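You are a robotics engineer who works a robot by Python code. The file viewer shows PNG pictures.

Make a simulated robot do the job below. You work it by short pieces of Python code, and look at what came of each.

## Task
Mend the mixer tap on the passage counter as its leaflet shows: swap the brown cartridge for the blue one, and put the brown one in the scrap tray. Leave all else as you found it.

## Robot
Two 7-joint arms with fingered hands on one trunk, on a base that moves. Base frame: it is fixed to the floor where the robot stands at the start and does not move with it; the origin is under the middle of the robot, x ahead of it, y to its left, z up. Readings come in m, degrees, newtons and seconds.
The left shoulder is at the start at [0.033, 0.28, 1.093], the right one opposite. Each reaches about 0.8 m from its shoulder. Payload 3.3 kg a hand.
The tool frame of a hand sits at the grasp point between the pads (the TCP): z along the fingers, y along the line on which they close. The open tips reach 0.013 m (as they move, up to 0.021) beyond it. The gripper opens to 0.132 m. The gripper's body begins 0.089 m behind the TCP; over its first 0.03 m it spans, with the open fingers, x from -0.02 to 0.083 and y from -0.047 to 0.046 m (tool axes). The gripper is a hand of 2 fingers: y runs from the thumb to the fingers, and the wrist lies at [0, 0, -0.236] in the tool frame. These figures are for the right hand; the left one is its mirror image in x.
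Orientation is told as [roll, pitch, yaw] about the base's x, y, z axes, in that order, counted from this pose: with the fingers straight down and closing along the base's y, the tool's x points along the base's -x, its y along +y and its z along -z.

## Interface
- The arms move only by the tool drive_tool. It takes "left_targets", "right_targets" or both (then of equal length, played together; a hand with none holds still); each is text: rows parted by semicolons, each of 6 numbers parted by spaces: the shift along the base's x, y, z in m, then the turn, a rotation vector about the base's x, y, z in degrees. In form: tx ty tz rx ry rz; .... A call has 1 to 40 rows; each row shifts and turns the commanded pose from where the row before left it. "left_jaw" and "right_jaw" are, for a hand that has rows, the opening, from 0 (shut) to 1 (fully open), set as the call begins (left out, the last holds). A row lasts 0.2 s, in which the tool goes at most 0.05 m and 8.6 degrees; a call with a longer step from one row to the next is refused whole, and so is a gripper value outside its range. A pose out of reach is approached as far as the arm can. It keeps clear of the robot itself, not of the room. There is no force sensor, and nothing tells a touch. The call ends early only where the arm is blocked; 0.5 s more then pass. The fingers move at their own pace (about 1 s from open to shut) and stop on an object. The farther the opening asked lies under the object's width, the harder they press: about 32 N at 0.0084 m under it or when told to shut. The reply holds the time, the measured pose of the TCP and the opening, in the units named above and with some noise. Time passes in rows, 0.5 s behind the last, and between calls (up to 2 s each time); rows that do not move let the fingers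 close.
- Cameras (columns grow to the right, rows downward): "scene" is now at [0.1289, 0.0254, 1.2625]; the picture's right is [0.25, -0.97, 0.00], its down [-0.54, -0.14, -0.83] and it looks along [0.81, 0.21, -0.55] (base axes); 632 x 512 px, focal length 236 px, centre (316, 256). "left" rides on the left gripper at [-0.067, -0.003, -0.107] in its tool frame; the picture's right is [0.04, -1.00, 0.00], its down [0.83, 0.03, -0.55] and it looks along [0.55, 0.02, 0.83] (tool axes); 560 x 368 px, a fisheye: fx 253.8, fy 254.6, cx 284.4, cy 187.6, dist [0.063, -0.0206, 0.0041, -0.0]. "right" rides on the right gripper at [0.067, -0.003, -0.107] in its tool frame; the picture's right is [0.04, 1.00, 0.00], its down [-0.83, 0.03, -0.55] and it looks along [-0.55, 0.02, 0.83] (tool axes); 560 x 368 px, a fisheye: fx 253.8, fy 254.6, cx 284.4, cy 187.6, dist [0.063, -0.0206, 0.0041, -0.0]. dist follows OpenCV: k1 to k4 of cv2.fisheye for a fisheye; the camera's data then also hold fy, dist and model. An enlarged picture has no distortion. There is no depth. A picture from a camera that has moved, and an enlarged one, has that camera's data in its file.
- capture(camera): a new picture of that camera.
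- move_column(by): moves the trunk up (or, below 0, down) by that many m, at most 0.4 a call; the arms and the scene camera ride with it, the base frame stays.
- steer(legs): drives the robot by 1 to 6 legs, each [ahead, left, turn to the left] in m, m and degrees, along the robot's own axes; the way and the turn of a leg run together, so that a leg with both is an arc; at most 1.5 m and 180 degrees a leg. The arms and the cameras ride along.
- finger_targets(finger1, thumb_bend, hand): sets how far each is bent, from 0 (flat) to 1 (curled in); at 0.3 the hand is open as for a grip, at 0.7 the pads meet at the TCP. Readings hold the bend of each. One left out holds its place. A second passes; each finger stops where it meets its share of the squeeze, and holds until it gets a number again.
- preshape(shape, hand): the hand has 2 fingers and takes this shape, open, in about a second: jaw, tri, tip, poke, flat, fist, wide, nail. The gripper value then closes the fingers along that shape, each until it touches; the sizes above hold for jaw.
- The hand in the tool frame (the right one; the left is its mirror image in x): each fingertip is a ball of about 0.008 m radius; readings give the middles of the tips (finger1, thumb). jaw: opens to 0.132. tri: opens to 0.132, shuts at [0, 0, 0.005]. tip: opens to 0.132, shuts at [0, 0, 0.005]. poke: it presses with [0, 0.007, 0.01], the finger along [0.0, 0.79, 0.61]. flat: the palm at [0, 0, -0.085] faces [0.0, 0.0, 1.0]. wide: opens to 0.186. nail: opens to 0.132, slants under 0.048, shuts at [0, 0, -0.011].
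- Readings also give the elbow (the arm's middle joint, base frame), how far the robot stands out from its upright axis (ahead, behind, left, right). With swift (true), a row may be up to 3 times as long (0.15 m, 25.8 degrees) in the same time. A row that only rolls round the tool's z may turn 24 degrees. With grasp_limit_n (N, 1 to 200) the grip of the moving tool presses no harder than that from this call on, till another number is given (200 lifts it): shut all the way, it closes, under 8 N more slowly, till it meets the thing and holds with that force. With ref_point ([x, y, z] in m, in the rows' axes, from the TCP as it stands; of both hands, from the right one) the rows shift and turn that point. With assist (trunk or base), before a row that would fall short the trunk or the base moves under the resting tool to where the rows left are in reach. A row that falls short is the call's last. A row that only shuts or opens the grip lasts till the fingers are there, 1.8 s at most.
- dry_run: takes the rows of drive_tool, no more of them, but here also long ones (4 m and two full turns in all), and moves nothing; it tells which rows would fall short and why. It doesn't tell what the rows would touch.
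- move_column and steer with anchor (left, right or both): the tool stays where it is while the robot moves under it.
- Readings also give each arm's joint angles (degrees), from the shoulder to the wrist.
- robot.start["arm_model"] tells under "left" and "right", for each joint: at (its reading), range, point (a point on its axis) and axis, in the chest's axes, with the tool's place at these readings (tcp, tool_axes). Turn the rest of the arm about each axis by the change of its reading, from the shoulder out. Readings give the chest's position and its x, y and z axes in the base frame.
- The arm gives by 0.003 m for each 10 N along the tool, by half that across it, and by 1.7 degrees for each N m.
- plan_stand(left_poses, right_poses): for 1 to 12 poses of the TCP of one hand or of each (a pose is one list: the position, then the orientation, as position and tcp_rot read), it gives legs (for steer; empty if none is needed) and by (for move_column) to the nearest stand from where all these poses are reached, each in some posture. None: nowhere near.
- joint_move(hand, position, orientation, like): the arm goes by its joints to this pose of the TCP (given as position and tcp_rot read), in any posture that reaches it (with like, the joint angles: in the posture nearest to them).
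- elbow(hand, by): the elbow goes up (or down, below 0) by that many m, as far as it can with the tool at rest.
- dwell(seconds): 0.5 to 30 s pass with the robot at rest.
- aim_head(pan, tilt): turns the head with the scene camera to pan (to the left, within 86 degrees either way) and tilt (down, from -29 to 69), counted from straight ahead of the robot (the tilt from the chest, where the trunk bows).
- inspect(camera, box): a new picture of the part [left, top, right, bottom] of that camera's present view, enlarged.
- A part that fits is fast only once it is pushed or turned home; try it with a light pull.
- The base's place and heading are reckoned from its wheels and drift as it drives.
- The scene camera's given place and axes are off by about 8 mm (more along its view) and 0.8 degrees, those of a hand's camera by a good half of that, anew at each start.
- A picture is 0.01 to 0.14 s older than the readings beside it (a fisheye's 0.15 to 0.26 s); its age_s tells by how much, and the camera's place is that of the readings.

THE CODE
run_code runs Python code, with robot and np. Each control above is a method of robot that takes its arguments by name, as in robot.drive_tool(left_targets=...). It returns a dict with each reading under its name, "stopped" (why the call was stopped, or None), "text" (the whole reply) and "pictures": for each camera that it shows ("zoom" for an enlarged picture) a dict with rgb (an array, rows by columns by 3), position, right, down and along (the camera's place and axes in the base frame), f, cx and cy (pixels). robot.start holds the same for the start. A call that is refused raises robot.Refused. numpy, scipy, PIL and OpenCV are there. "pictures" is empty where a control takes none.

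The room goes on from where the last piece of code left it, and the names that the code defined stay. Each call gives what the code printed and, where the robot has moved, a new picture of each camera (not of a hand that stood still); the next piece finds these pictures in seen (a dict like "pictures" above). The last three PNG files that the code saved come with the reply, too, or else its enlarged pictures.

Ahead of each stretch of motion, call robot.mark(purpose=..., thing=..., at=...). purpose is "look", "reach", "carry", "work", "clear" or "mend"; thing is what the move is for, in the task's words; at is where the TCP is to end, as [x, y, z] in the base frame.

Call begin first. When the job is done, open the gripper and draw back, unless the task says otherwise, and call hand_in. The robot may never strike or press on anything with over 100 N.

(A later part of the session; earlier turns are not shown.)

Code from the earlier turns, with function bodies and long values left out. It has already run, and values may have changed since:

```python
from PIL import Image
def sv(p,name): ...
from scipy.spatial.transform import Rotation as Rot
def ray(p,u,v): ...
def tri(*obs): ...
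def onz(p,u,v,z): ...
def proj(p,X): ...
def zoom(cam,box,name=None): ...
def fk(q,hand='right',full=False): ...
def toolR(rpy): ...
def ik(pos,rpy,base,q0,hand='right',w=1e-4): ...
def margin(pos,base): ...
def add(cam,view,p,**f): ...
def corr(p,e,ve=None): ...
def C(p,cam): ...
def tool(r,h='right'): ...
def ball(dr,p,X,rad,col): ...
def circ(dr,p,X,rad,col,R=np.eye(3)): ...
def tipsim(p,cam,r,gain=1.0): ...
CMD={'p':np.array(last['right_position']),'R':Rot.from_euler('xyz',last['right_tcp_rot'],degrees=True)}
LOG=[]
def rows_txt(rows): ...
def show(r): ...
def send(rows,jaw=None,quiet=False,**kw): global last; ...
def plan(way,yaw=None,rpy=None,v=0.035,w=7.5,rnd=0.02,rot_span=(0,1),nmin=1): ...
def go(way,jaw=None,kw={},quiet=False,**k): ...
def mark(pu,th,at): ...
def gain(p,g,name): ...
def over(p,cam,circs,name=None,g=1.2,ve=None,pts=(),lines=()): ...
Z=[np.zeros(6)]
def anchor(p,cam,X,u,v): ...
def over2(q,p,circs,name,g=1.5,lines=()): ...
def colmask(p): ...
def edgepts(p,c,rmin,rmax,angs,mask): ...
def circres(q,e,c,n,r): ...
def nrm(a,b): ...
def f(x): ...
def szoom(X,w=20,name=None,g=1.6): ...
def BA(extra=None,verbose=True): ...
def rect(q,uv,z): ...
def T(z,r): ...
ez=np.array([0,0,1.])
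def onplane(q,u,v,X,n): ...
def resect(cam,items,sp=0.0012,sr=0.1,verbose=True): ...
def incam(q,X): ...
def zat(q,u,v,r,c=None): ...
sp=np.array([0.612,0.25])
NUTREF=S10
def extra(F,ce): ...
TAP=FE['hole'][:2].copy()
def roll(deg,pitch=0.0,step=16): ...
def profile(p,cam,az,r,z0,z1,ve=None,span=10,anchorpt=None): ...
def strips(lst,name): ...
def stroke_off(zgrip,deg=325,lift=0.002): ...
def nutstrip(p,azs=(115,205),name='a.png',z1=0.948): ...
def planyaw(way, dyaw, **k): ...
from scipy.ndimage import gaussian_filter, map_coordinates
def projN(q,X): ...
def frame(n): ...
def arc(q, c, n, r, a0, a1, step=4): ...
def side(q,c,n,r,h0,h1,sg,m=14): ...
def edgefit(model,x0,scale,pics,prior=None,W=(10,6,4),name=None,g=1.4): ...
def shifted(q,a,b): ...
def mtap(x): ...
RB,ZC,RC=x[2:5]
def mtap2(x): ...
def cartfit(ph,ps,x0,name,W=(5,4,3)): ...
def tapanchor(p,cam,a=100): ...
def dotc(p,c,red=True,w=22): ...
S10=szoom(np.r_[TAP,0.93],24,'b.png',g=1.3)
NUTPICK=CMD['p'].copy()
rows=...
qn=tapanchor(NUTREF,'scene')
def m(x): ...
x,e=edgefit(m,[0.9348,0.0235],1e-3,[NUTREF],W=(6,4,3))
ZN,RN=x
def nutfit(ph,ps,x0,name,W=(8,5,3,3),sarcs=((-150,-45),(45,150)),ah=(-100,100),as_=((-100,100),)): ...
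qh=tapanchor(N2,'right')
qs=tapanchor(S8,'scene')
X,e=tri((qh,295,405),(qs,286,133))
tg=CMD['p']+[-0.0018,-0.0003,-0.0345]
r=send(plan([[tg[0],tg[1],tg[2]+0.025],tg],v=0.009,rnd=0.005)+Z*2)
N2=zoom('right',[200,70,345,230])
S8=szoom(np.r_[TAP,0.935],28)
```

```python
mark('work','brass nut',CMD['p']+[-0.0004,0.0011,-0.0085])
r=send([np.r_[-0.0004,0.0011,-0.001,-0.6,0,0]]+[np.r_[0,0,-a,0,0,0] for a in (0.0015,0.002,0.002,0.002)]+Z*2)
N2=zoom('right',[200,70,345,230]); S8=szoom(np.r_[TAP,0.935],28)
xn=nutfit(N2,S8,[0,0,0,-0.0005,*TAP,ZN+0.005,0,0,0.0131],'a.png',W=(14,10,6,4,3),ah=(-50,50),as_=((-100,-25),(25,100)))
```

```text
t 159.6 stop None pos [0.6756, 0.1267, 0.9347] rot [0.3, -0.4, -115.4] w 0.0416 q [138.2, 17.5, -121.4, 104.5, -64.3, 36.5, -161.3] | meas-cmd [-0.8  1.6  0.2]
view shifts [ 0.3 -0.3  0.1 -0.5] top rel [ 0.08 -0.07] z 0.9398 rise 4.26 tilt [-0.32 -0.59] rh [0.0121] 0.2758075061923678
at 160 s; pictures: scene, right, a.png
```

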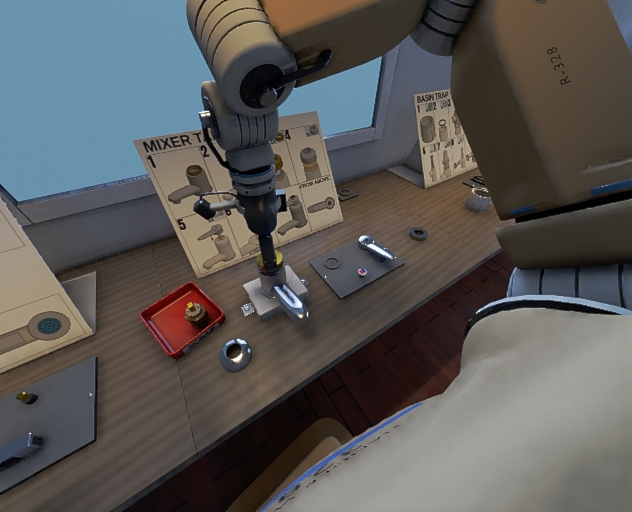

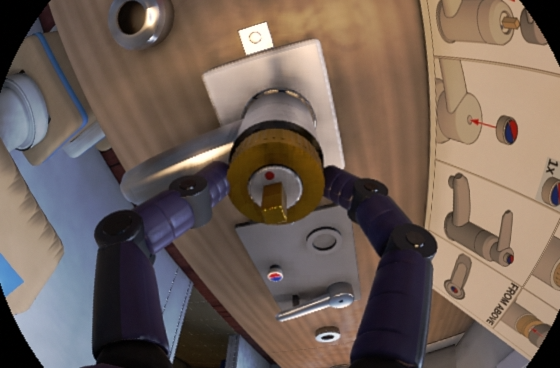

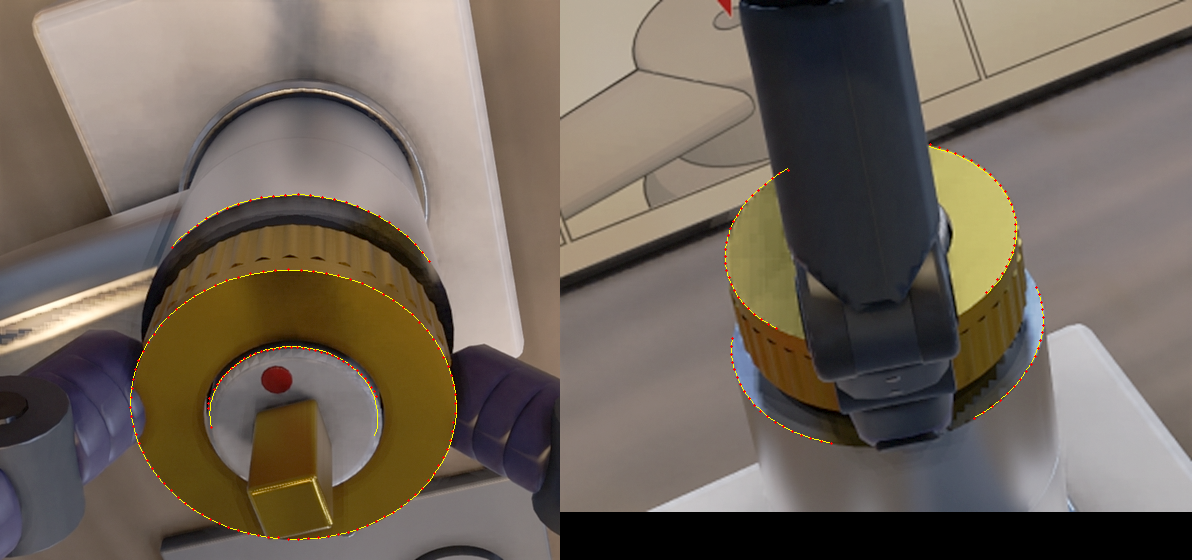

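```python
AX=np.array([0.678,0.1246])
def roll_about(deg,dz,ax,step=20):
    rows=roll(deg,0,step); p=CMD['p'][:2]-ax
    for r_ in rows:
        a=np.radians(r_[5]); p2=np.array([[np.cos(a),-np.sin(a)],[np.sin(a),np.cos(a)]])@p; r_[:2]=p2-p; p=p2; r_[2]=dz*r_[5]/deg
    return rows
mark('work','brass nut',CMD['p']+[0,0,-0.0016])
r=send(roll_about(-325,-0.0016,AX,step=18)+Z*2,swift=True); print(r['right_fingertips'],CMD['p'])
N2=zoom('right',[205,105,335,235]); gain(N2,1.5,'a.png')
S10=szoom(np.r_[TAP,0.93],24); gain(S10,1.3,'b.png'); nutstrip(S10,azs=(115,150),name='c.png')
```

```text
t 164.1 stop None pos [0.6763, 0.1243, 0.9331] rot [0.2, -0.5, -80.4] w 0.0412 q [133.6, 19.6, -114.4, 103.7, -72.2, 33.5, 161.4] | meas-cmd [-0.1  0.2  0.2]
[[-0.0002, 0.0297, 0.0037], [0.0, -0.0261, 0.0041]] [0.6764 0.1241 0.9329]
at 164 s; pictures: scene, right, a.png, b.png, c.png
```

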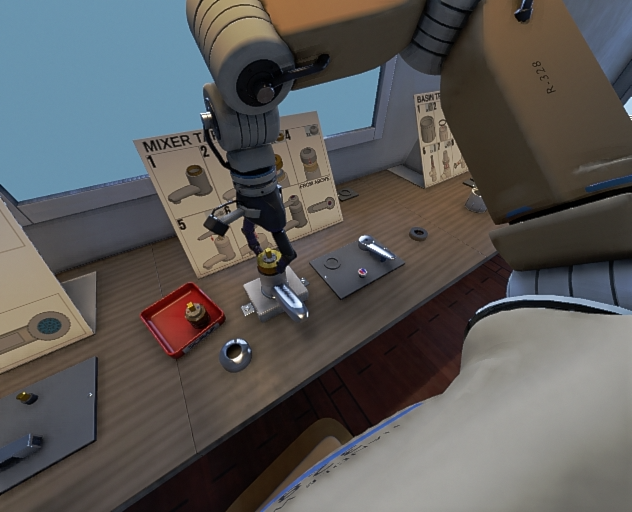

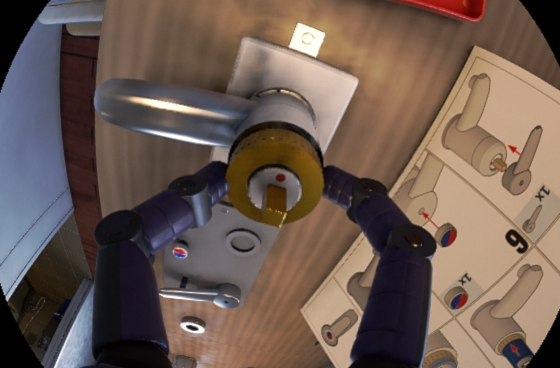

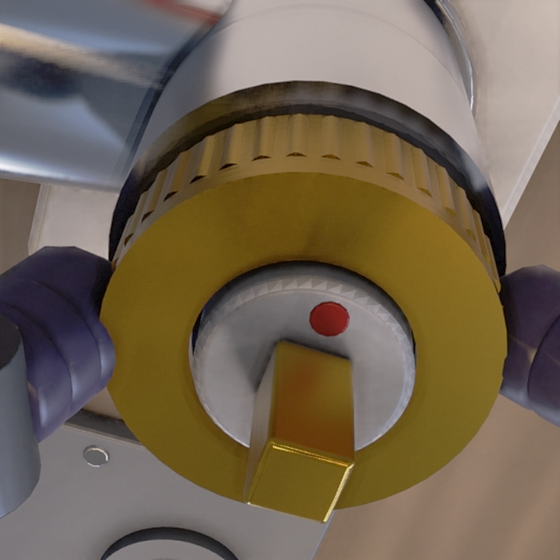

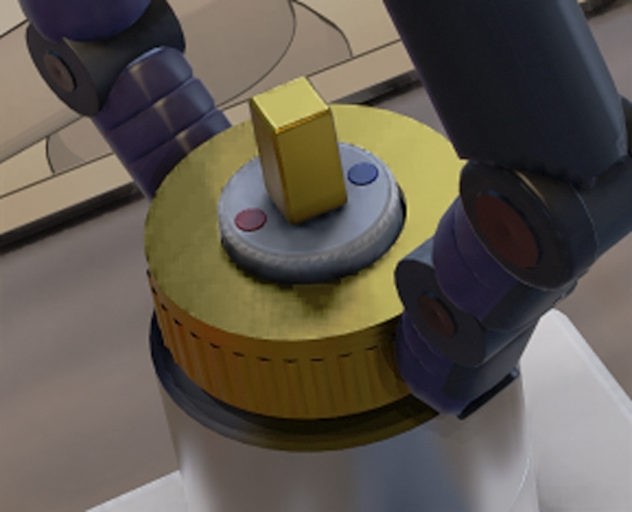

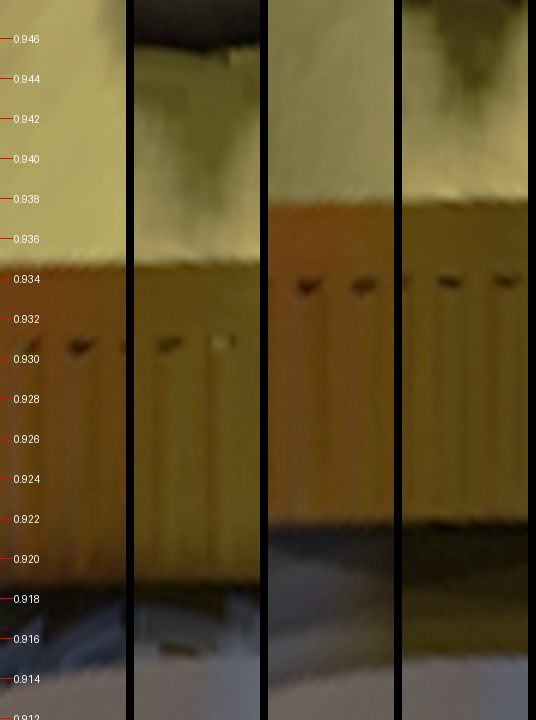

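```python
def level_fix():
    y=CMD['R'].as_euler('xyz',degrees=True)[2]; return (Rot.from_euler('z',y,degrees=True)*CMD['R'].inv()).as_rotvec(degrees=True)
def stroke_on(rise,back,deg):
    zg=0.930+rise
    mark('reach','brass nut',np.r_[AX,zg])
    send(Z*1+[np.r_[np.r_[AX,zg]-CMD['p'],level_fix()]]+roll(back,0,step=23),jaw=0.46,quiet=True)
    r=send(Z*4,jaw=0.0)
    dz=-0.0015*deg/360-0.0003
    mark('work','brass nut',CMD['p']+[0,0,dz])
    r=send(roll_about(-deg,dz,AX,step=20)+Z*1,swift=True); print(r['right_fingertips'])
    return r
r=stroke_on(0.0031,325,325)
Na=zoom('right',[205,105,335,235]); gain(Na,1.5,'a.png')
r=stroke_on(0.0018,325,325)
N2=zoom('right',[205,105,335,235]); gain(N2,1.5,'b.png')
S10=szoom(np.r_[TAP,0.93],24); nutstrip(S10,azs=(115,150),name='c.png')
```

```text
t 171.1 stop None pos [0.677, 0.1247, 0.9308] rot [-0.1, -0.2, -115.2] w 0.0411 q [144.1, 13.8, -132.5, 105.8, -50.8, 39.8, -157.6] | meas-cmd [-1.   0.1 -2.3]
t 175.0 stop None pos [0.6763, 0.1241, 0.931] rot [-0.2, 0.1, -80.4] w 0.0407 q [132.6, 19.8, -113.8, 102.6, -73.0, 33.5, 160.4] | meas-cmd [-1.7 -0.5 -0.4]
[[0.0004, 0.028, 0.0046], [0.0, -0.0266, 0.0035]]
t 181.5 stop None pos [0.6779, 0.1247, 0.9303] rot [0.1, -0.2, -115.3] w 0.041 q [143.7, 14.0, -132.0, 105.9, -51.4, 39.3, -157.6] | meas-cmd [-0.1  0.1 -1.5]
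t 185.5 stop None pos [0.6773, 0.123, 0.9289] rot [-0.1, 0.1, -80.5] w 0.0407 q [132.2, 20.1, -113.4, 103.0, -73.1, 32.9, 160.6] | meas-cmd [-0.7 -1.6 -1.2]
[[-0.0005, 0.0276, 0.0044], [-0.0004, -0.0268, 0.0047]]
at 185 s; pictures: scene, right, a.png, b.png, c.png
```

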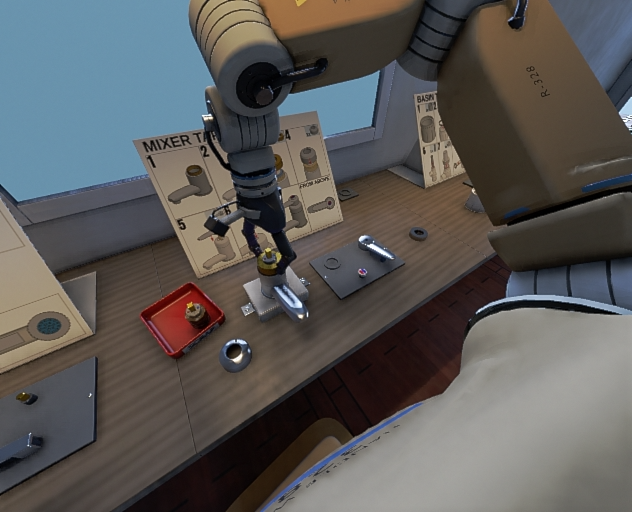

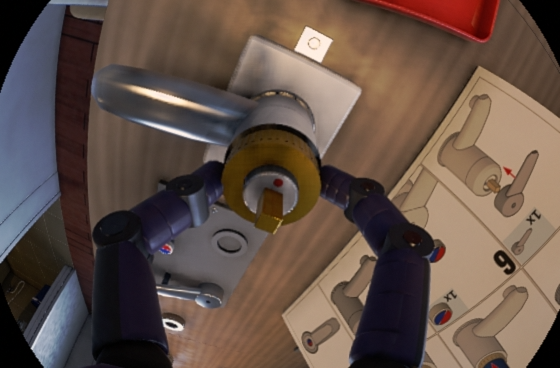

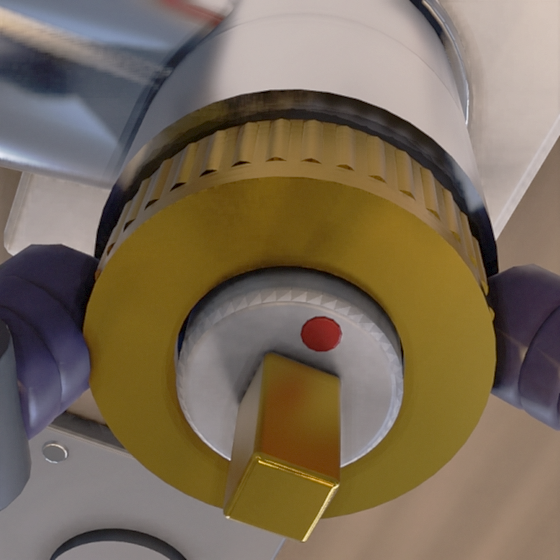

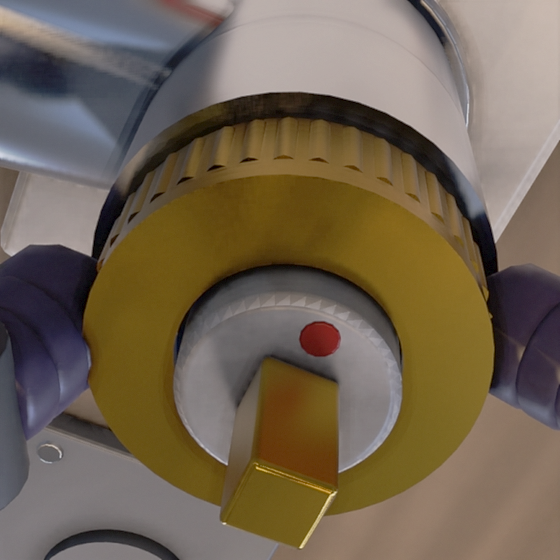

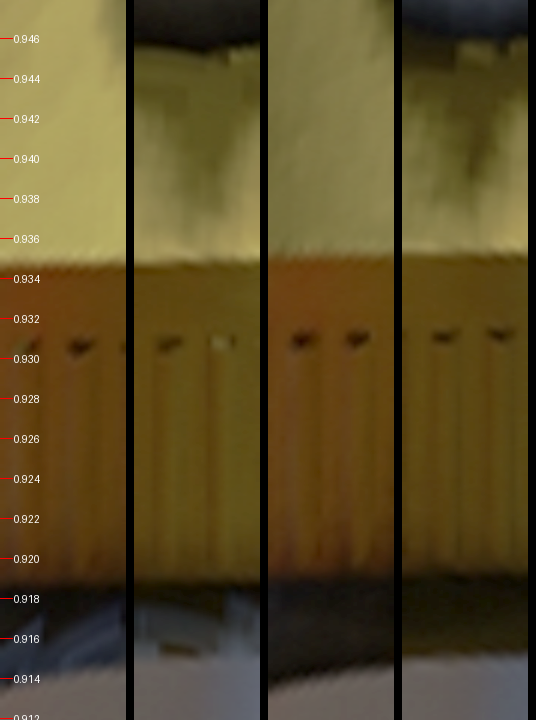

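```python
def yawlag(r):
    y=CMD['R'].as_euler('xyz',degrees=True)[2]; return round((r['right_tcp_rot'][2]-y+180)%360-180,2)
r=stroke_on(0.0004,150,90); print('lag',yawlag(r))
KN=[zoom('right',[205,105,335,235])]
for i in range(4):
    r=send([np.r_[0,0,0,0,0,-5],np.r_[0,0,0,0,0,-5]]+Z*1,quiet=True); lag=yawlag(r); print(i,'lag',lag,r['right_tcp_rot'],r['right_fingertips'],r['right_width'])
    KN.append(zoom('right',[205,105,335,235]))
    if lag>0.9: break
im=np.concatenate([k['rgb'][90:230] for k in KN],0); Image.fromarray(np.clip(255*(im/255.)**(1/1.6),0,255).astype(np.uint8)).save('a.png')
S10=szoom(np.r_[TAP,0.93],24); gain(S10,1.3,'b.png'); nutstrip(S10,azs=(150,185),name='c.png')
```

```text
t 191.3 stop None pos [0.6782, 0.1245, 0.9283] rot [0.1, 0.3, 69.5] w 0.0409 q [140.9, 15.9, -127.3, 105.2, -57.3, 37.9, 15.5] | meas-cmd [ 0.2 -0.1 -2.1]
t 193.0 stop None pos [0.6781, 0.1245, 0.9278] rot [0.1, -0.1, -20.5] w 0.0412 q [134.0, 19.4, -116.4, 103.6, -69.7, 33.7, 101.8] | meas-cmd [ 0.1 -0.1 -1.9]
[[-0.0001, 0.027, 0.0046], [0.0001, -0.0285, 0.0036]]
lag -0.5
0 lag -0.3 [0.3, 0.0, -30.3] [[-0.0001, 0.027, 0.0046], [-0.0003, -0.0285, 0.0037]] 0.0407
1 lag 0.0 [0.0, 0.1, -40.0] [[0.0002, 0.0286, 0.0046], [-0.0003, -0.0285, 0.0037]] 0.0406
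2 lag -0.3 [0.0, -0.1, -50.3] [[-0.0004, 0.0262, 0.0053], [-0.0003, -0.0285, 0.0037]] 0.0406
3 lag -0.2 [0.2, -0.1, -60.2] [[-0.0004, 0.0262, 0.0053], [-0.0003, -0.0285, 0.0037]] 0.0406
at 196 s; pictures: scene, right, a.png, b.png, c.png
```

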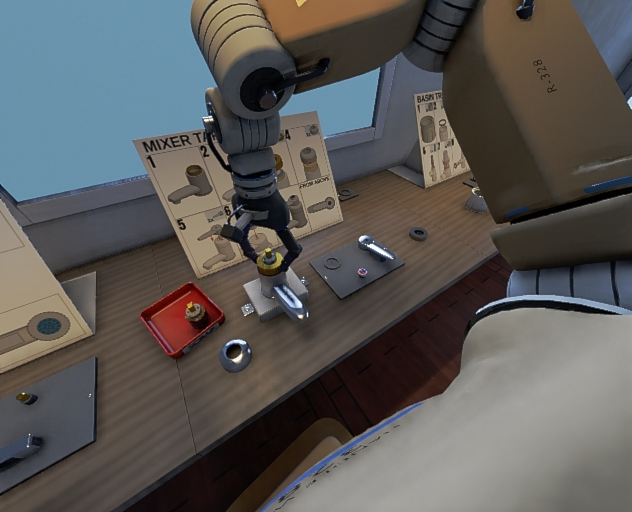

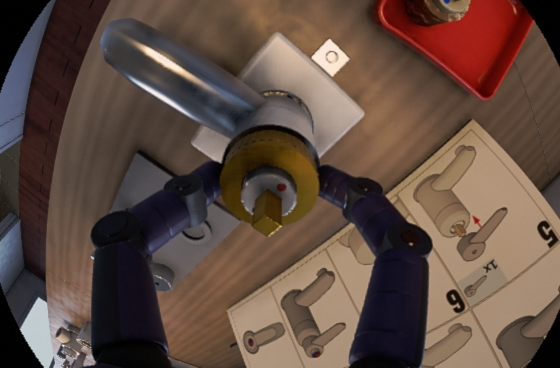

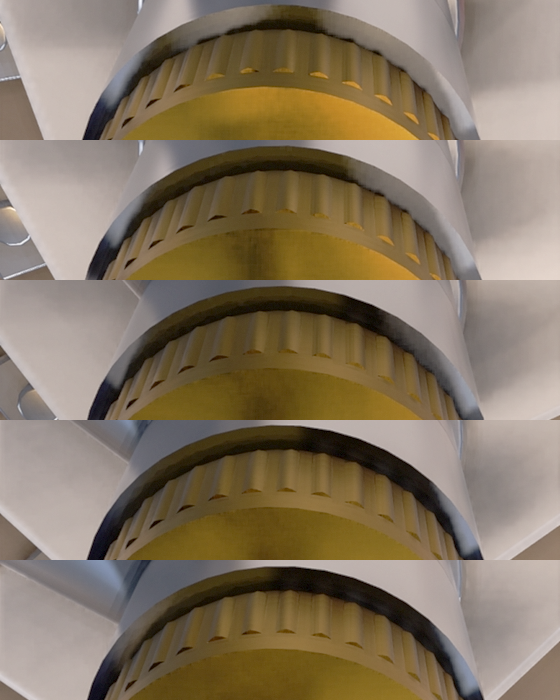

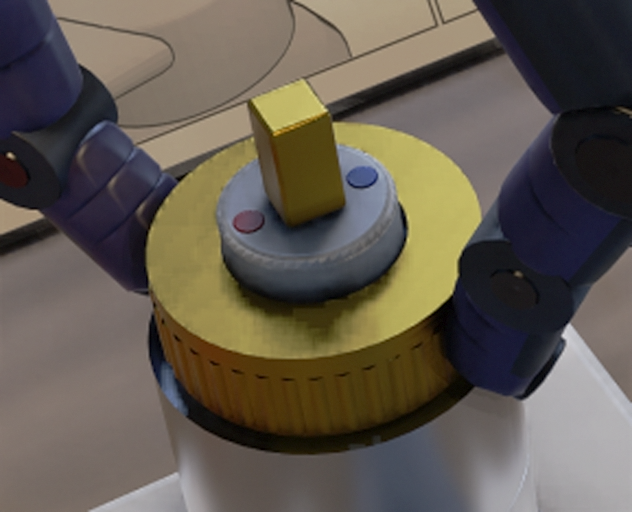

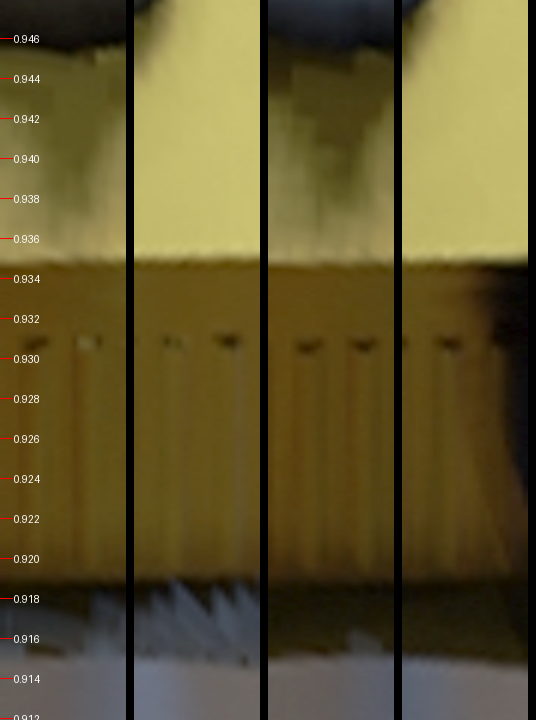

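```python
KN=[KN[-1]]; SN=[S10]
mark('work','brass nut',CMD['p'])
for i in range(3):
    r=send([np.r_[0,0,0,0,0,-5]]+Z*2,quiet=True); lag=yawlag(r); print(i,'lag',lag,r['right_tcp_rot'],r['right_fingertips'],r['right_width'],r['right_joint angles'][-1])
    KN.append(zoom('right',[205,105,335,235])); SN.append(szoom(np.r_[TAP,0.93],24))
    if lag>0.9: break
im=np.concatenate([k['rgb'][90:230] for k in KN],0); Image.fromarray(np.clip(255*(im/255.)**(1/1.6),0,255).astype(np.uint8)).save('a.png')
im=np.concatenate([k['rgb'][320:450,130:480] for k in SN],0); Image.fromarray(np.clip(255*(im/255.)**(1/1.6),0,255).astype(np.uint8)).save('b.png')
```

```text
0 lag 0.1 [0.3, -0.1, -64.9] [[-0.0004, 0.0262, 0.0053], [-0.0003, -0.0285, 0.0037]] 0.0406 146.5
1 lag -0.1 [0.3, -0.1, -70.1] [[-0.0004, 0.0262, 0.0053], [-0.0003, -0.0285, 0.0037]] 0.0404 151.7
2 lag 0.1 [0.1, 0.3, -74.9] [[-0.0002, 0.0277, 0.0048], [-0.0003, -0.0285, 0.0037]] 0.0405 156.1
at 198 s; pictures: scene, right, a.png, b.png
```

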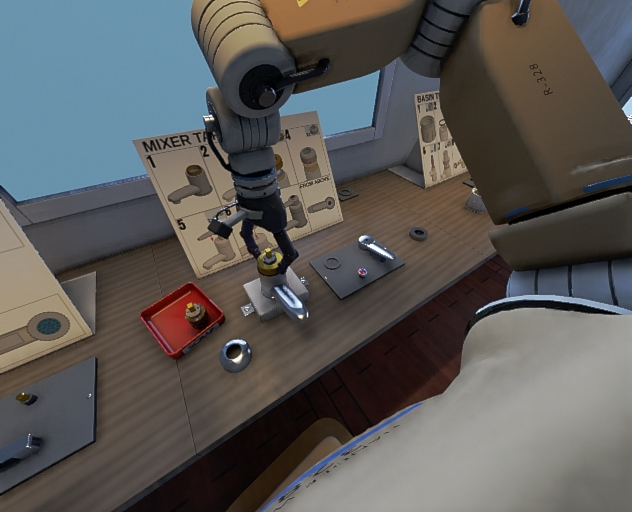

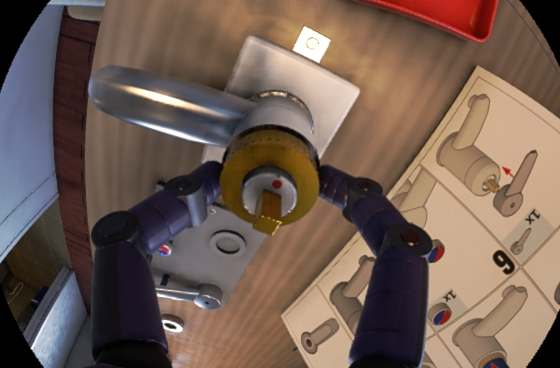

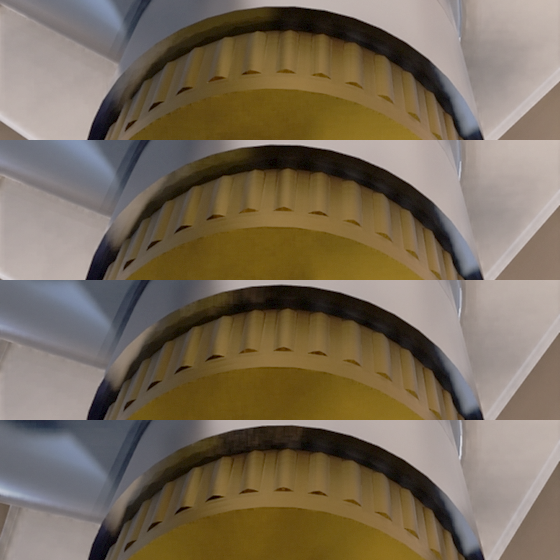

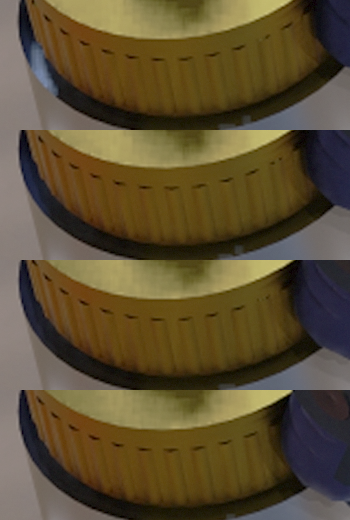

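```python
def nutz(p,arcs=((-55,35),(-150,-105))):
    q0=C(p,'scene')
    def m(x):
        q=shifted(q0,x[0],x[1]); return [(0,q,arc(q,np.r_[TAP,0.9187],ez,RB,-100,40))]+[(0,q,arc(q,np.r_[TAP+x[3:5],x[2]],ez,RN,*a)) for a in arcs]
    x,e=edgefit(m,[0,-0.0005,ZN,0,0],1e-3,[p],W=(6,4,3),prior=lambda x:x[3:5]/0.00002); return round(1000*(x[2]-ZN),3),round(e,2)
print(nutz(NUTREF),[nutz(p) for p in SN])
def gapz(p):
    out=[]
    for az in (135,150,165):
        zs,a=profile(p,'scene',az,0.0235,0.912,0.940,span=7); v=gaussian_filter(np.sqrt(a.astype(float)).mean(0),(2,0)); g=np.linalg.norm(np.gradient(v,axis=0),axis=1)
        def pk(z0,z1):
            k=(zs>z0)&(zs<z1); w=g[k]**4; return (zs[k]*w).sum()/w.sum()
        out.append(round(1000*(pk(0.9335,0.937)-pk(0.9135,0.9162)),2))
    return out
print(gapz(NUTREF),[gapz(p) for p in SN])
print([(l['time'],l['right_tcp_rot'][2]) for l in LOG[-12:]])
```

```text
(np.float64(-0.005), np.float64(0.23)) [(np.float64(-0.122), np.float64(0.21)), (np.float64(-0.106), np.float64(0.23)), (np.float64(-0.126), np.float64(0.24)), (np.float64(-0.11), np.float64(0.25))]
[np.float64(19.9), np.float64(19.75), np.float64(19.79)] [[np.float64(19.82), np.float64(19.6), np.float64(19.68)], [np.float64(19.73), np.float64(19.63), np.float64(19.67)], [np.float64(19.82), np.float64(19.58), np.float64(19.64)], [np.float64(19.79), np.float64(19.61), np.float64(19.64)]]
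[(181.5, -115.3), (185.5, -80.5), (189.3, 69.8), (191.3, 69.5), (193.0, -20.5), (193.9, -30.3), (194.6, -40.0), (195.5, -50.3), (196.3, -60.2), (197.0, -64.9), (197.7, -70.1), (198.4, -74.9)]
at 198 s; pictures: none, as the robot has not moved
```

```python
KN=[KN[-1]]; SN=[SN[-1]]
for i in range(2):
    r=send([np.r_[0,0,0,0,0,-5]]+Z*2,quiet=True); lag=yawlag(r); print(i,'lag',lag,r['right_tcp_rot'],r['right_position'],r['right_fingertips'],r['right_width'],r['right_joint angles'][-1])
    KN.append(zoom('right',[205,105,335,235])); SN.append(szoom(np.r_[TAP,0.93],24))
    if lag>0.9: break
im=np.concatenate([k['rgb'][90:230] for k in KN],0); Image.fromarray(np.clip(255*(im/255.)**(1/1.6),0,255).astype(np.uint8)).save('a.png')
im=np.concatenate([k['rgb'][320:450,130:480] for k in SN],0); Image.fromarray(np.clip(255*(im/255.)**(1/1.6),0,255).astype(np.uint8)).save('b.png')
print([nutz(p) for p in SN],[gapz(p) for p in SN])
```

```text
0 lag 0.0 [0.1, 0.0, -80.0] [0.6778, 0.1242, 0.928] [[-0.0002, 0.0277, 0.0048], [-0.0003, -0.0285, 0.0037]] 0.0405 160.8
1 lag 0.6 [0.0, 0.1, -84.4] [0.6778, 0.1244, 0.928] [[-0.0002, 0.0277, 0.0048], [-0.0003, -0.0285, 0.0037]] 0.0404 165.2
[(np.float64(-0.11), np.float64(0.25)), (np.float64(-0.148), np.float64(0.24)), (np.float64(-0.15), np.float64(0.23))] [[np.float64(19.79), np.float64(19.61), np.float64(19.64)], [np.float64(19.83), np.float64(19.58), np.float64(19.62)], [np.float64(19.83), np.float64(19.55), np.float64(19.59)]]
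at 200 s; pictures: scene, right, a.png, b.png
```

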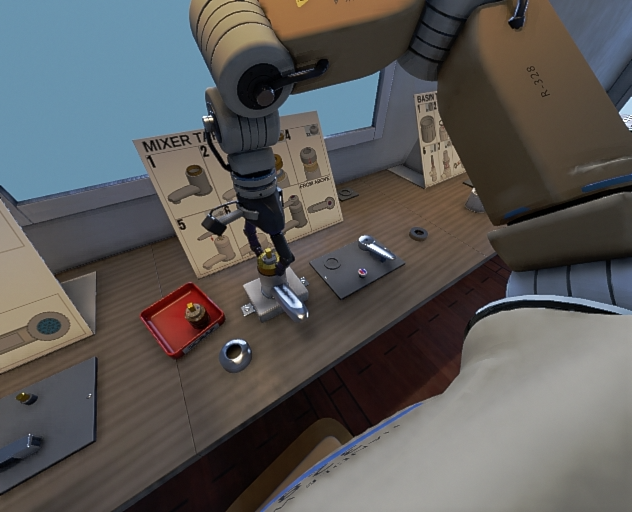

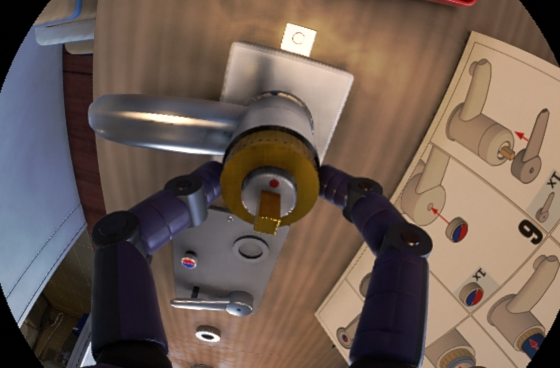

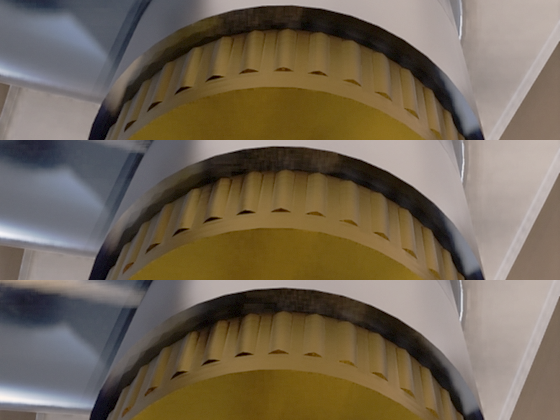

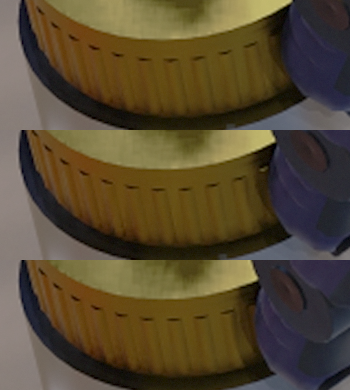

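```python
KN=[KN[-1]]; SN=[SN[-1]]
print(robot.dry_run(right_targets='0 0 0 0 0 -5')['text'][:120])
r=send([np.r_[0,0,0,0,0,-5]]+Z*2,quiet=True); lag=yawlag(r); print('lag',lag,r['right_tcp_rot'],r['right_position'],r['right_fingertips'],r['right_width'],r['right_joint angles'])
KN.append(zoom('right',[205,105,335,235])); SN.append(szoom(np.r_[TAP,0.93],24))
im=np.concatenate([k['rgb'][90:230] for k in KN],0); Image.fromarray(np.clip(255*(im/255.)**(1/1.6),0,255).astype(np.uint8)).resize((1120,560)).save('a.png')
im=np.concatenate([k['rgb'][320:450,130:480] for k in SN],0); Image.fromarray(np.clip(255*(im/255.)**(1/1.6),0,255).astype(np.uint8)).resize((700,520)).save('b.png')
print([nutz(p) for p in SN])
```

```text
every row is in reach
right fingertips at the last pose, as now bent (base frame): [[0.705, 0.124, 0.924], [0.649, 0.125
lag 0.3 [0.2, 0.1, -89.7] [0.678, 0.1243, 0.9281] [[-0.0002, 0.0259, 0.0049], [-0.0003, -0.0285, 0.0037]] 0.0404 [131.7, 20.3, -112.8, 103.2, -73.5, 32.2, 170.2]
[(np.float64(-0.15), np.float64(0.23)), (np.float64(-0.197), np.float64(0.25))]
at 201 s; pictures: scene, right, a.png, b.png
```

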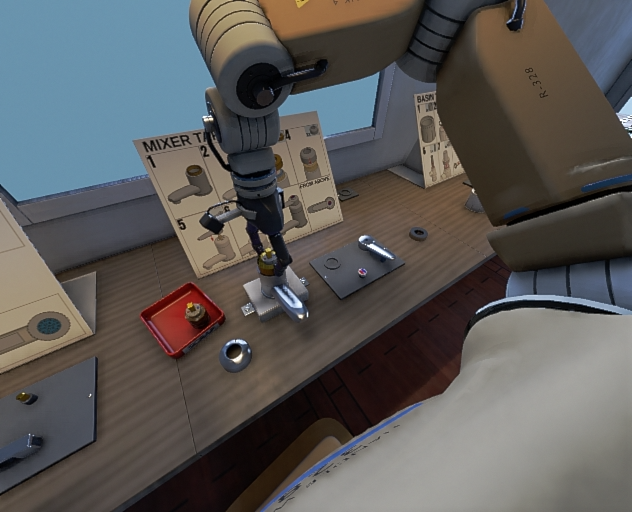

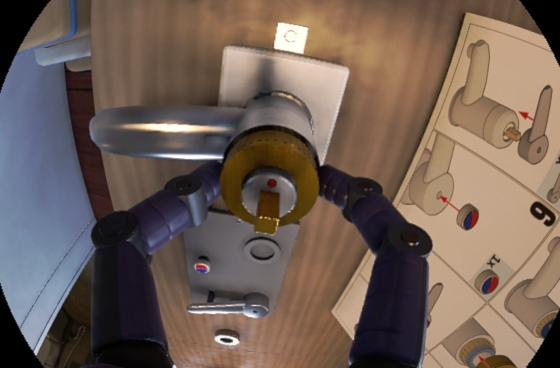

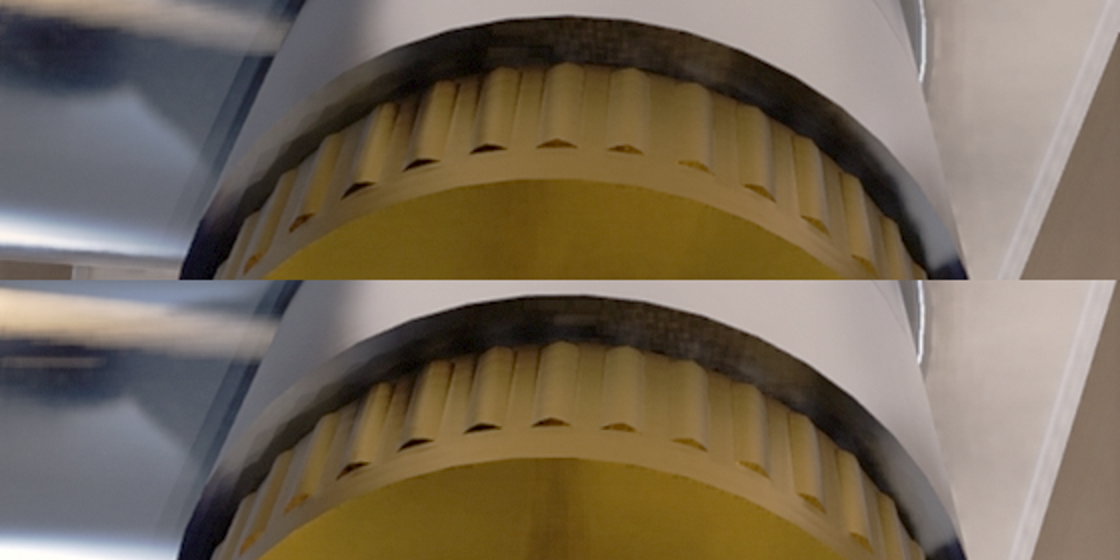

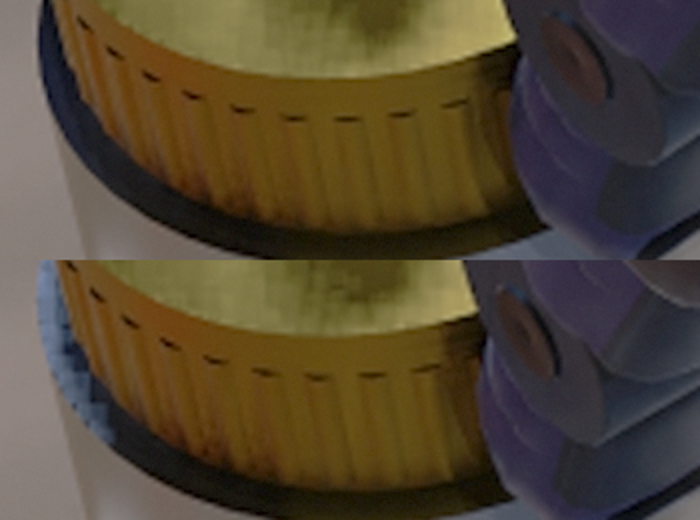

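```python
mark('clear','brass nut',CMD['p']+[0,0,0.045])
r=send(Z*2+plan([CMD['p']+[0,0,0.045]],v=0.02),jaw=0.52); print(yawlag(r))
S10=szoom(np.r_[TAP,0.93],24); gain(S10,1.3,'b.png'); print(nutz(S10),gapz(S10),gapz(NUTREF))
Sd=szoom(np.r_[sp,0.84],32); 
q=C(Sd,'scene')
def m(x): return [(0,q,arc(q,np.r_[x[:2],0.823],ez,0.0263,-70,70))]
x,e=edgefit(m,sp,1e-3,[Sd],W=(16,10,5,3),name='a.png'); print('dome',x,e); DOME=x
```

```text
t 202.8 stop None pos [0.6781, 0.1239, 0.9739] rot [0.1, 0.1, -90.3] w 0.0685 q [139.5, 18.3, -115.8, 99.5, -73.5, 40.7, 167.4] | meas-cmd [ 0.1 -0.7 -0.8]
-0.3
(np.float64(-0.149), np.float64(0.24)) [np.float64(19.74), np.float64(19.57), np.float64(19.68)] [np.float64(19.9), np.float64(19.75), np.float64(19.79)]
dome [0.6113 0.2515] 0.05545068174149004
at 203 s; pictures: scene, right, b.png, a.png
```

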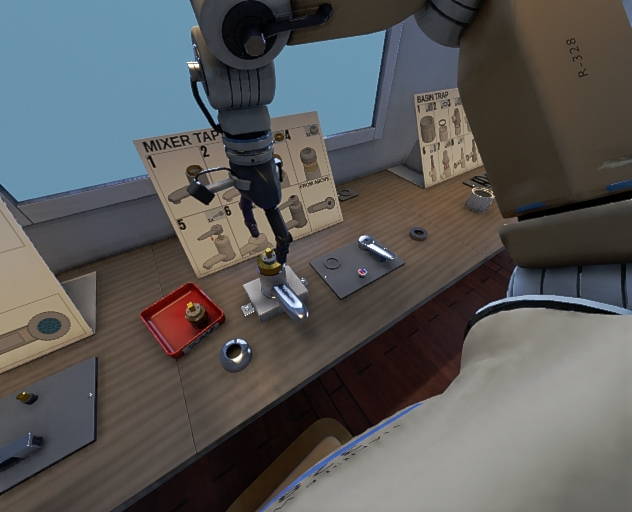

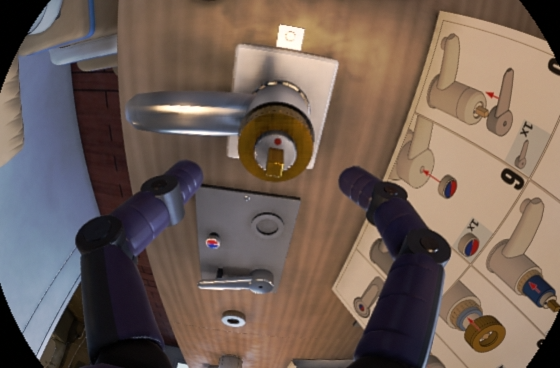

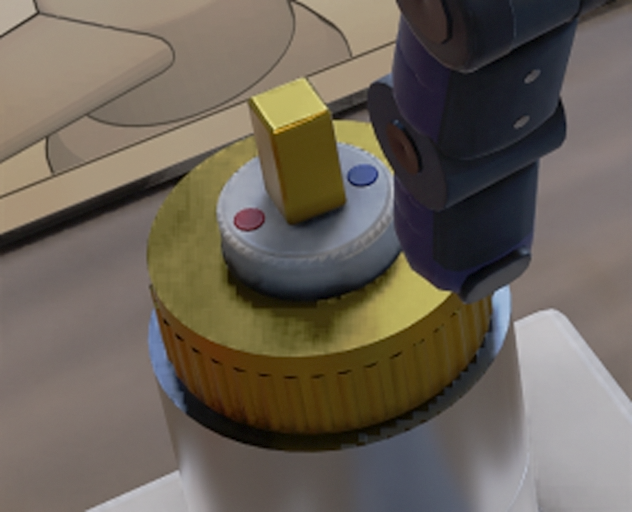

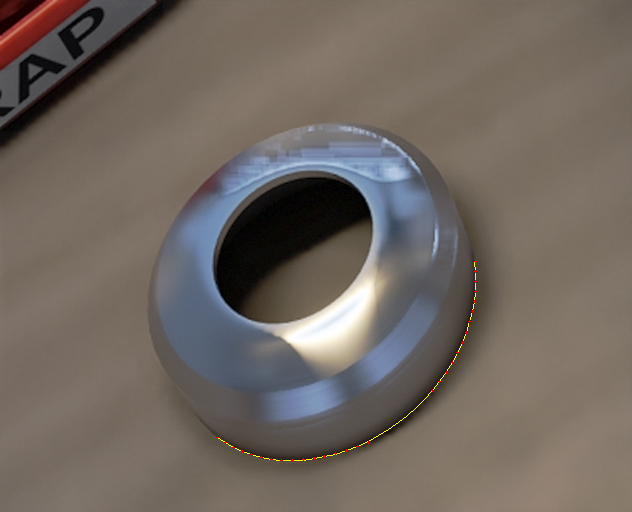

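```python
NUTDONE=S10
tg=np.r_[DOME+[0.0005,-0.001],0.8365]
rows=planyaw([CMD['p']+[-0.005,0.01,0.012],[0.62,0.235,0.975],[tg[0],tg[1],0.90],tg],82.7,v=0.035,rnd=0.035,rot_span=(0.0,0.7))
print(len(rows),robot.dry_run(right_targets=rows_txt(rows))['text'][:100])
mark('reach','dome cover',tg)
r=send(rows+Z*2); print(CMD['R'].as_euler('xyz',degrees=True))
DM3=zoom('right',[170,90,370,290]); gain(DM3,1.5,'a.png')
```

```text
24 every row is in reach
right fingertips at the last pose, as now bent (base frame): [[0.617, 0.293, 0
t 208.6 stop None pos [0.6122, 0.2502, 0.8344] rot [-0.1, -0.2, -7.5] w 0.0685 q [127.6, -3.4, -118.5, 109.2, -50.9, 22.5, 119.2] | meas-cmd [ 0.4 -0.3 -2.1]
[ 0.      0.     -7.3018]
at 209 s; pictures: scene, right, a.png
```

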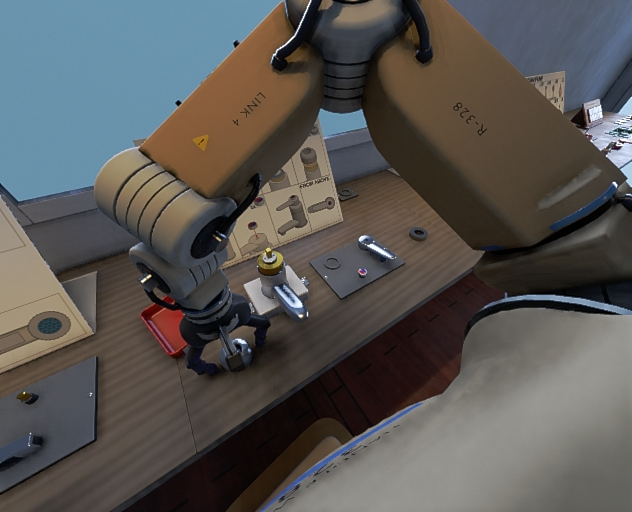

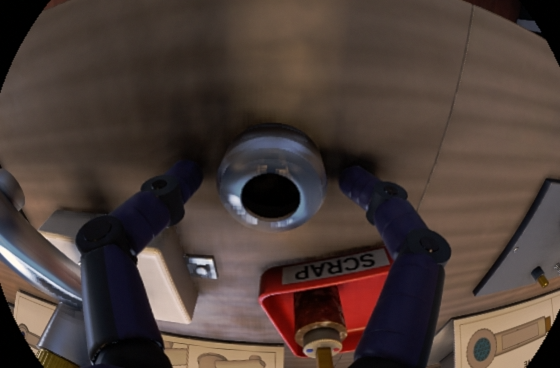

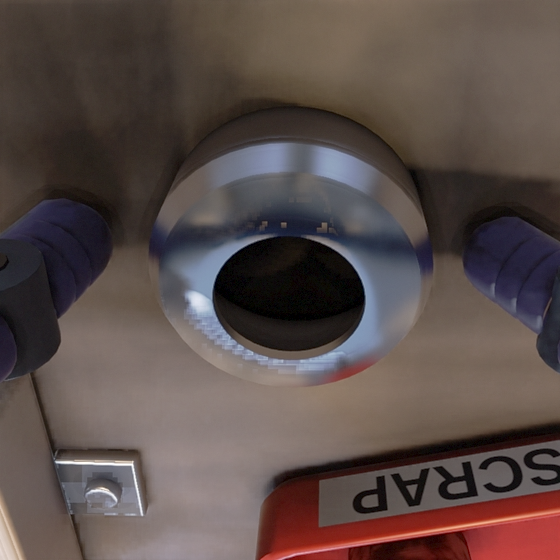

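```python
r=send(Z*4,jaw=0.0); print(r['right_fingertips'])
tg=np.r_[TAP+[0.0002,0],0.9555]
rows=planyaw([np.r_[CMD['p'][:2],0.94],[0.635,0.21,1.0],np.r_[tg[:2],1.0],tg],62,v=0.03,rnd=0.022,rot_span=(0.25,0.85))
print(len(rows),robot.dry_run(right_targets=rows_txt(rows))['text'][:100])
mark('carry','dome cover',tg)
r=send(rows+Z*2); print(r['right_fingertips'])
DM3=zoom('right',[190,75,350,245]); gain(DM3,1.4,'a.png'); S8=szoom(np.r_[TAP,0.945],32,'b.png')
```

```text
t 210.2 stop None pos [0.6123, 0.2502, 0.8344] rot [-0.1, -0.2, -7.5] w 0.0469 q [127.6, -3.4, -118.5, 109.2, -50.9, 22.5, 119.2] | meas-cmd [ 0.5 -0.3 -2.1]
[[0.0002, 0.0322, 0.0058], [0.0001, -0.0294, 0.0037]]
21 every row is in reach
right fingertips at the last pose, as now bent (base frame): [[0.652, 0.142, 0
t 214.9 stop None pos [0.6772, 0.1238, 0.954] rot [-0.2, -0.1, 54.5] w 0.0469 q [142.7, 16.5, -124.9, 103.0, -61.5, 41.1, 27.7] | meas-cmd [-1.6  0.  -1.5]
[[0.0002, 0.0322, 0.0058], [0.0001, -0.0294, 0.0037]]
at 215 s; pictures: scene, right, a.png, b.png
```

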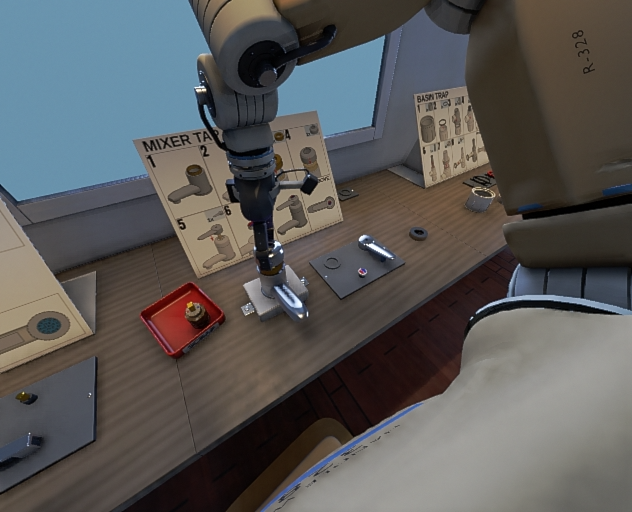

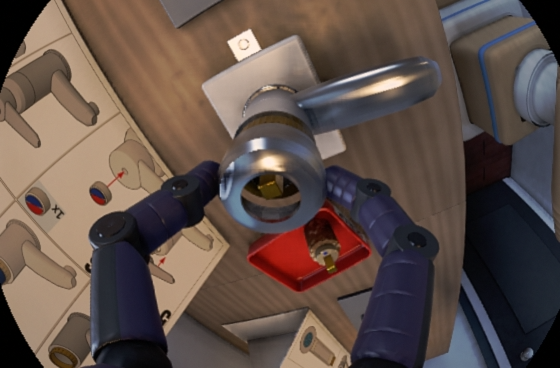

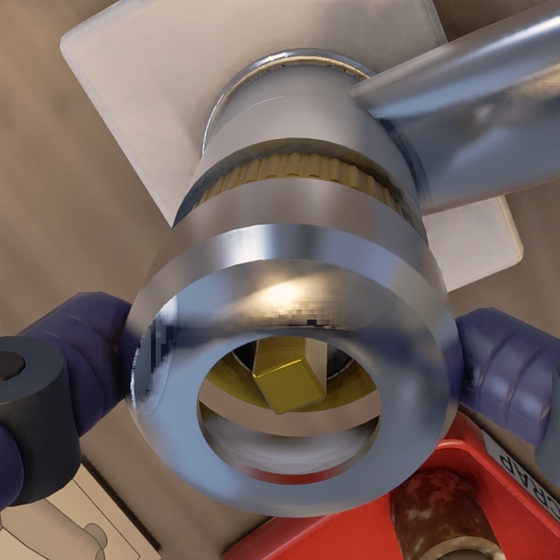

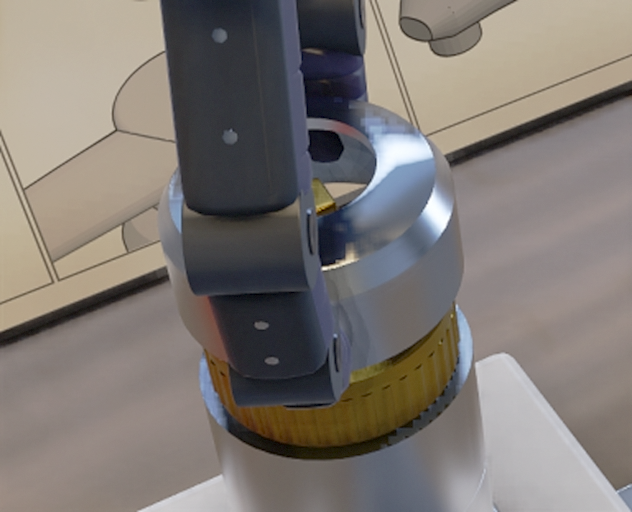

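```python
def domefit(ph,ps,x0,name,W=(12,8,5,3)):
    qh0=C(ph,'right'); qs0=C(ps,'scene')
    def m(x):
        qh=shifted(qh0,x[0],x[1]); qs=shifted(qs0,x[2],x[3]); c=x[4:7]; n=nrm(x[7],x[8]); R_=0.026
        return [(0,qh,arc(qh,np.r_[TAP,0.9187],ez,RB,-55,55)),(1,qs,arc(qs,np.r_[TAP,0.9187],ez,RB,-100,100)),
          (0,qh,arc(qh,c,n,R_,-60,60)),(0,qh,arc(qh,c+n*x[9],n,R_,-60,60)),(0,qh,arc(qh,c+n*x[10],n,x[11],-180,176)),
          (1,qs,arc(qs,c,n,R_,15,85)),(1,qs,arc(qs,c,n,R_,-88,-55)),(1,qs,side(qs,c,n,R_,0.002,0.015,1)),(1,qs,side(qs,c,n,R_,0.002,0.015,-1)),(1,qs,arc(qs,c+n*x[10],n,x[11],20,150))]
    x,e=edgefit(m,x0,[1e-3]*7+[.02]*2+[1e-3]*3,[ph,ps],name=name,W=W,prior=lambda x:(x[9:12]-[0.0177,0.0247,0.013])/0.0003)
    print('view shifts',(x[:4]*1000).round(1),'bottom rel',((x[4:6]-TAP)*1000).round(2),'z',x[6].round(4),'tilt',np.degrees(x[7:9]).round(2),x[9:],e); return x
xd=domefit(DM3,S8,[0,0,0,-0.0005,TAP[0]-0.001,TAP[1]+0.001,0.943,0,0,0.0177,0.0247,0.013],'a.png',W=(16,12,8,5,3))
```

```text
view shifts [-0.4  0.   0.2 -0.5] bottom rel [-0.89 -0.51] z 0.9406 tilt [2.69 3.37] [0.0154 0.0249 0.0135] 0.26257013287454145
at 215 s; pictures: a.png
```

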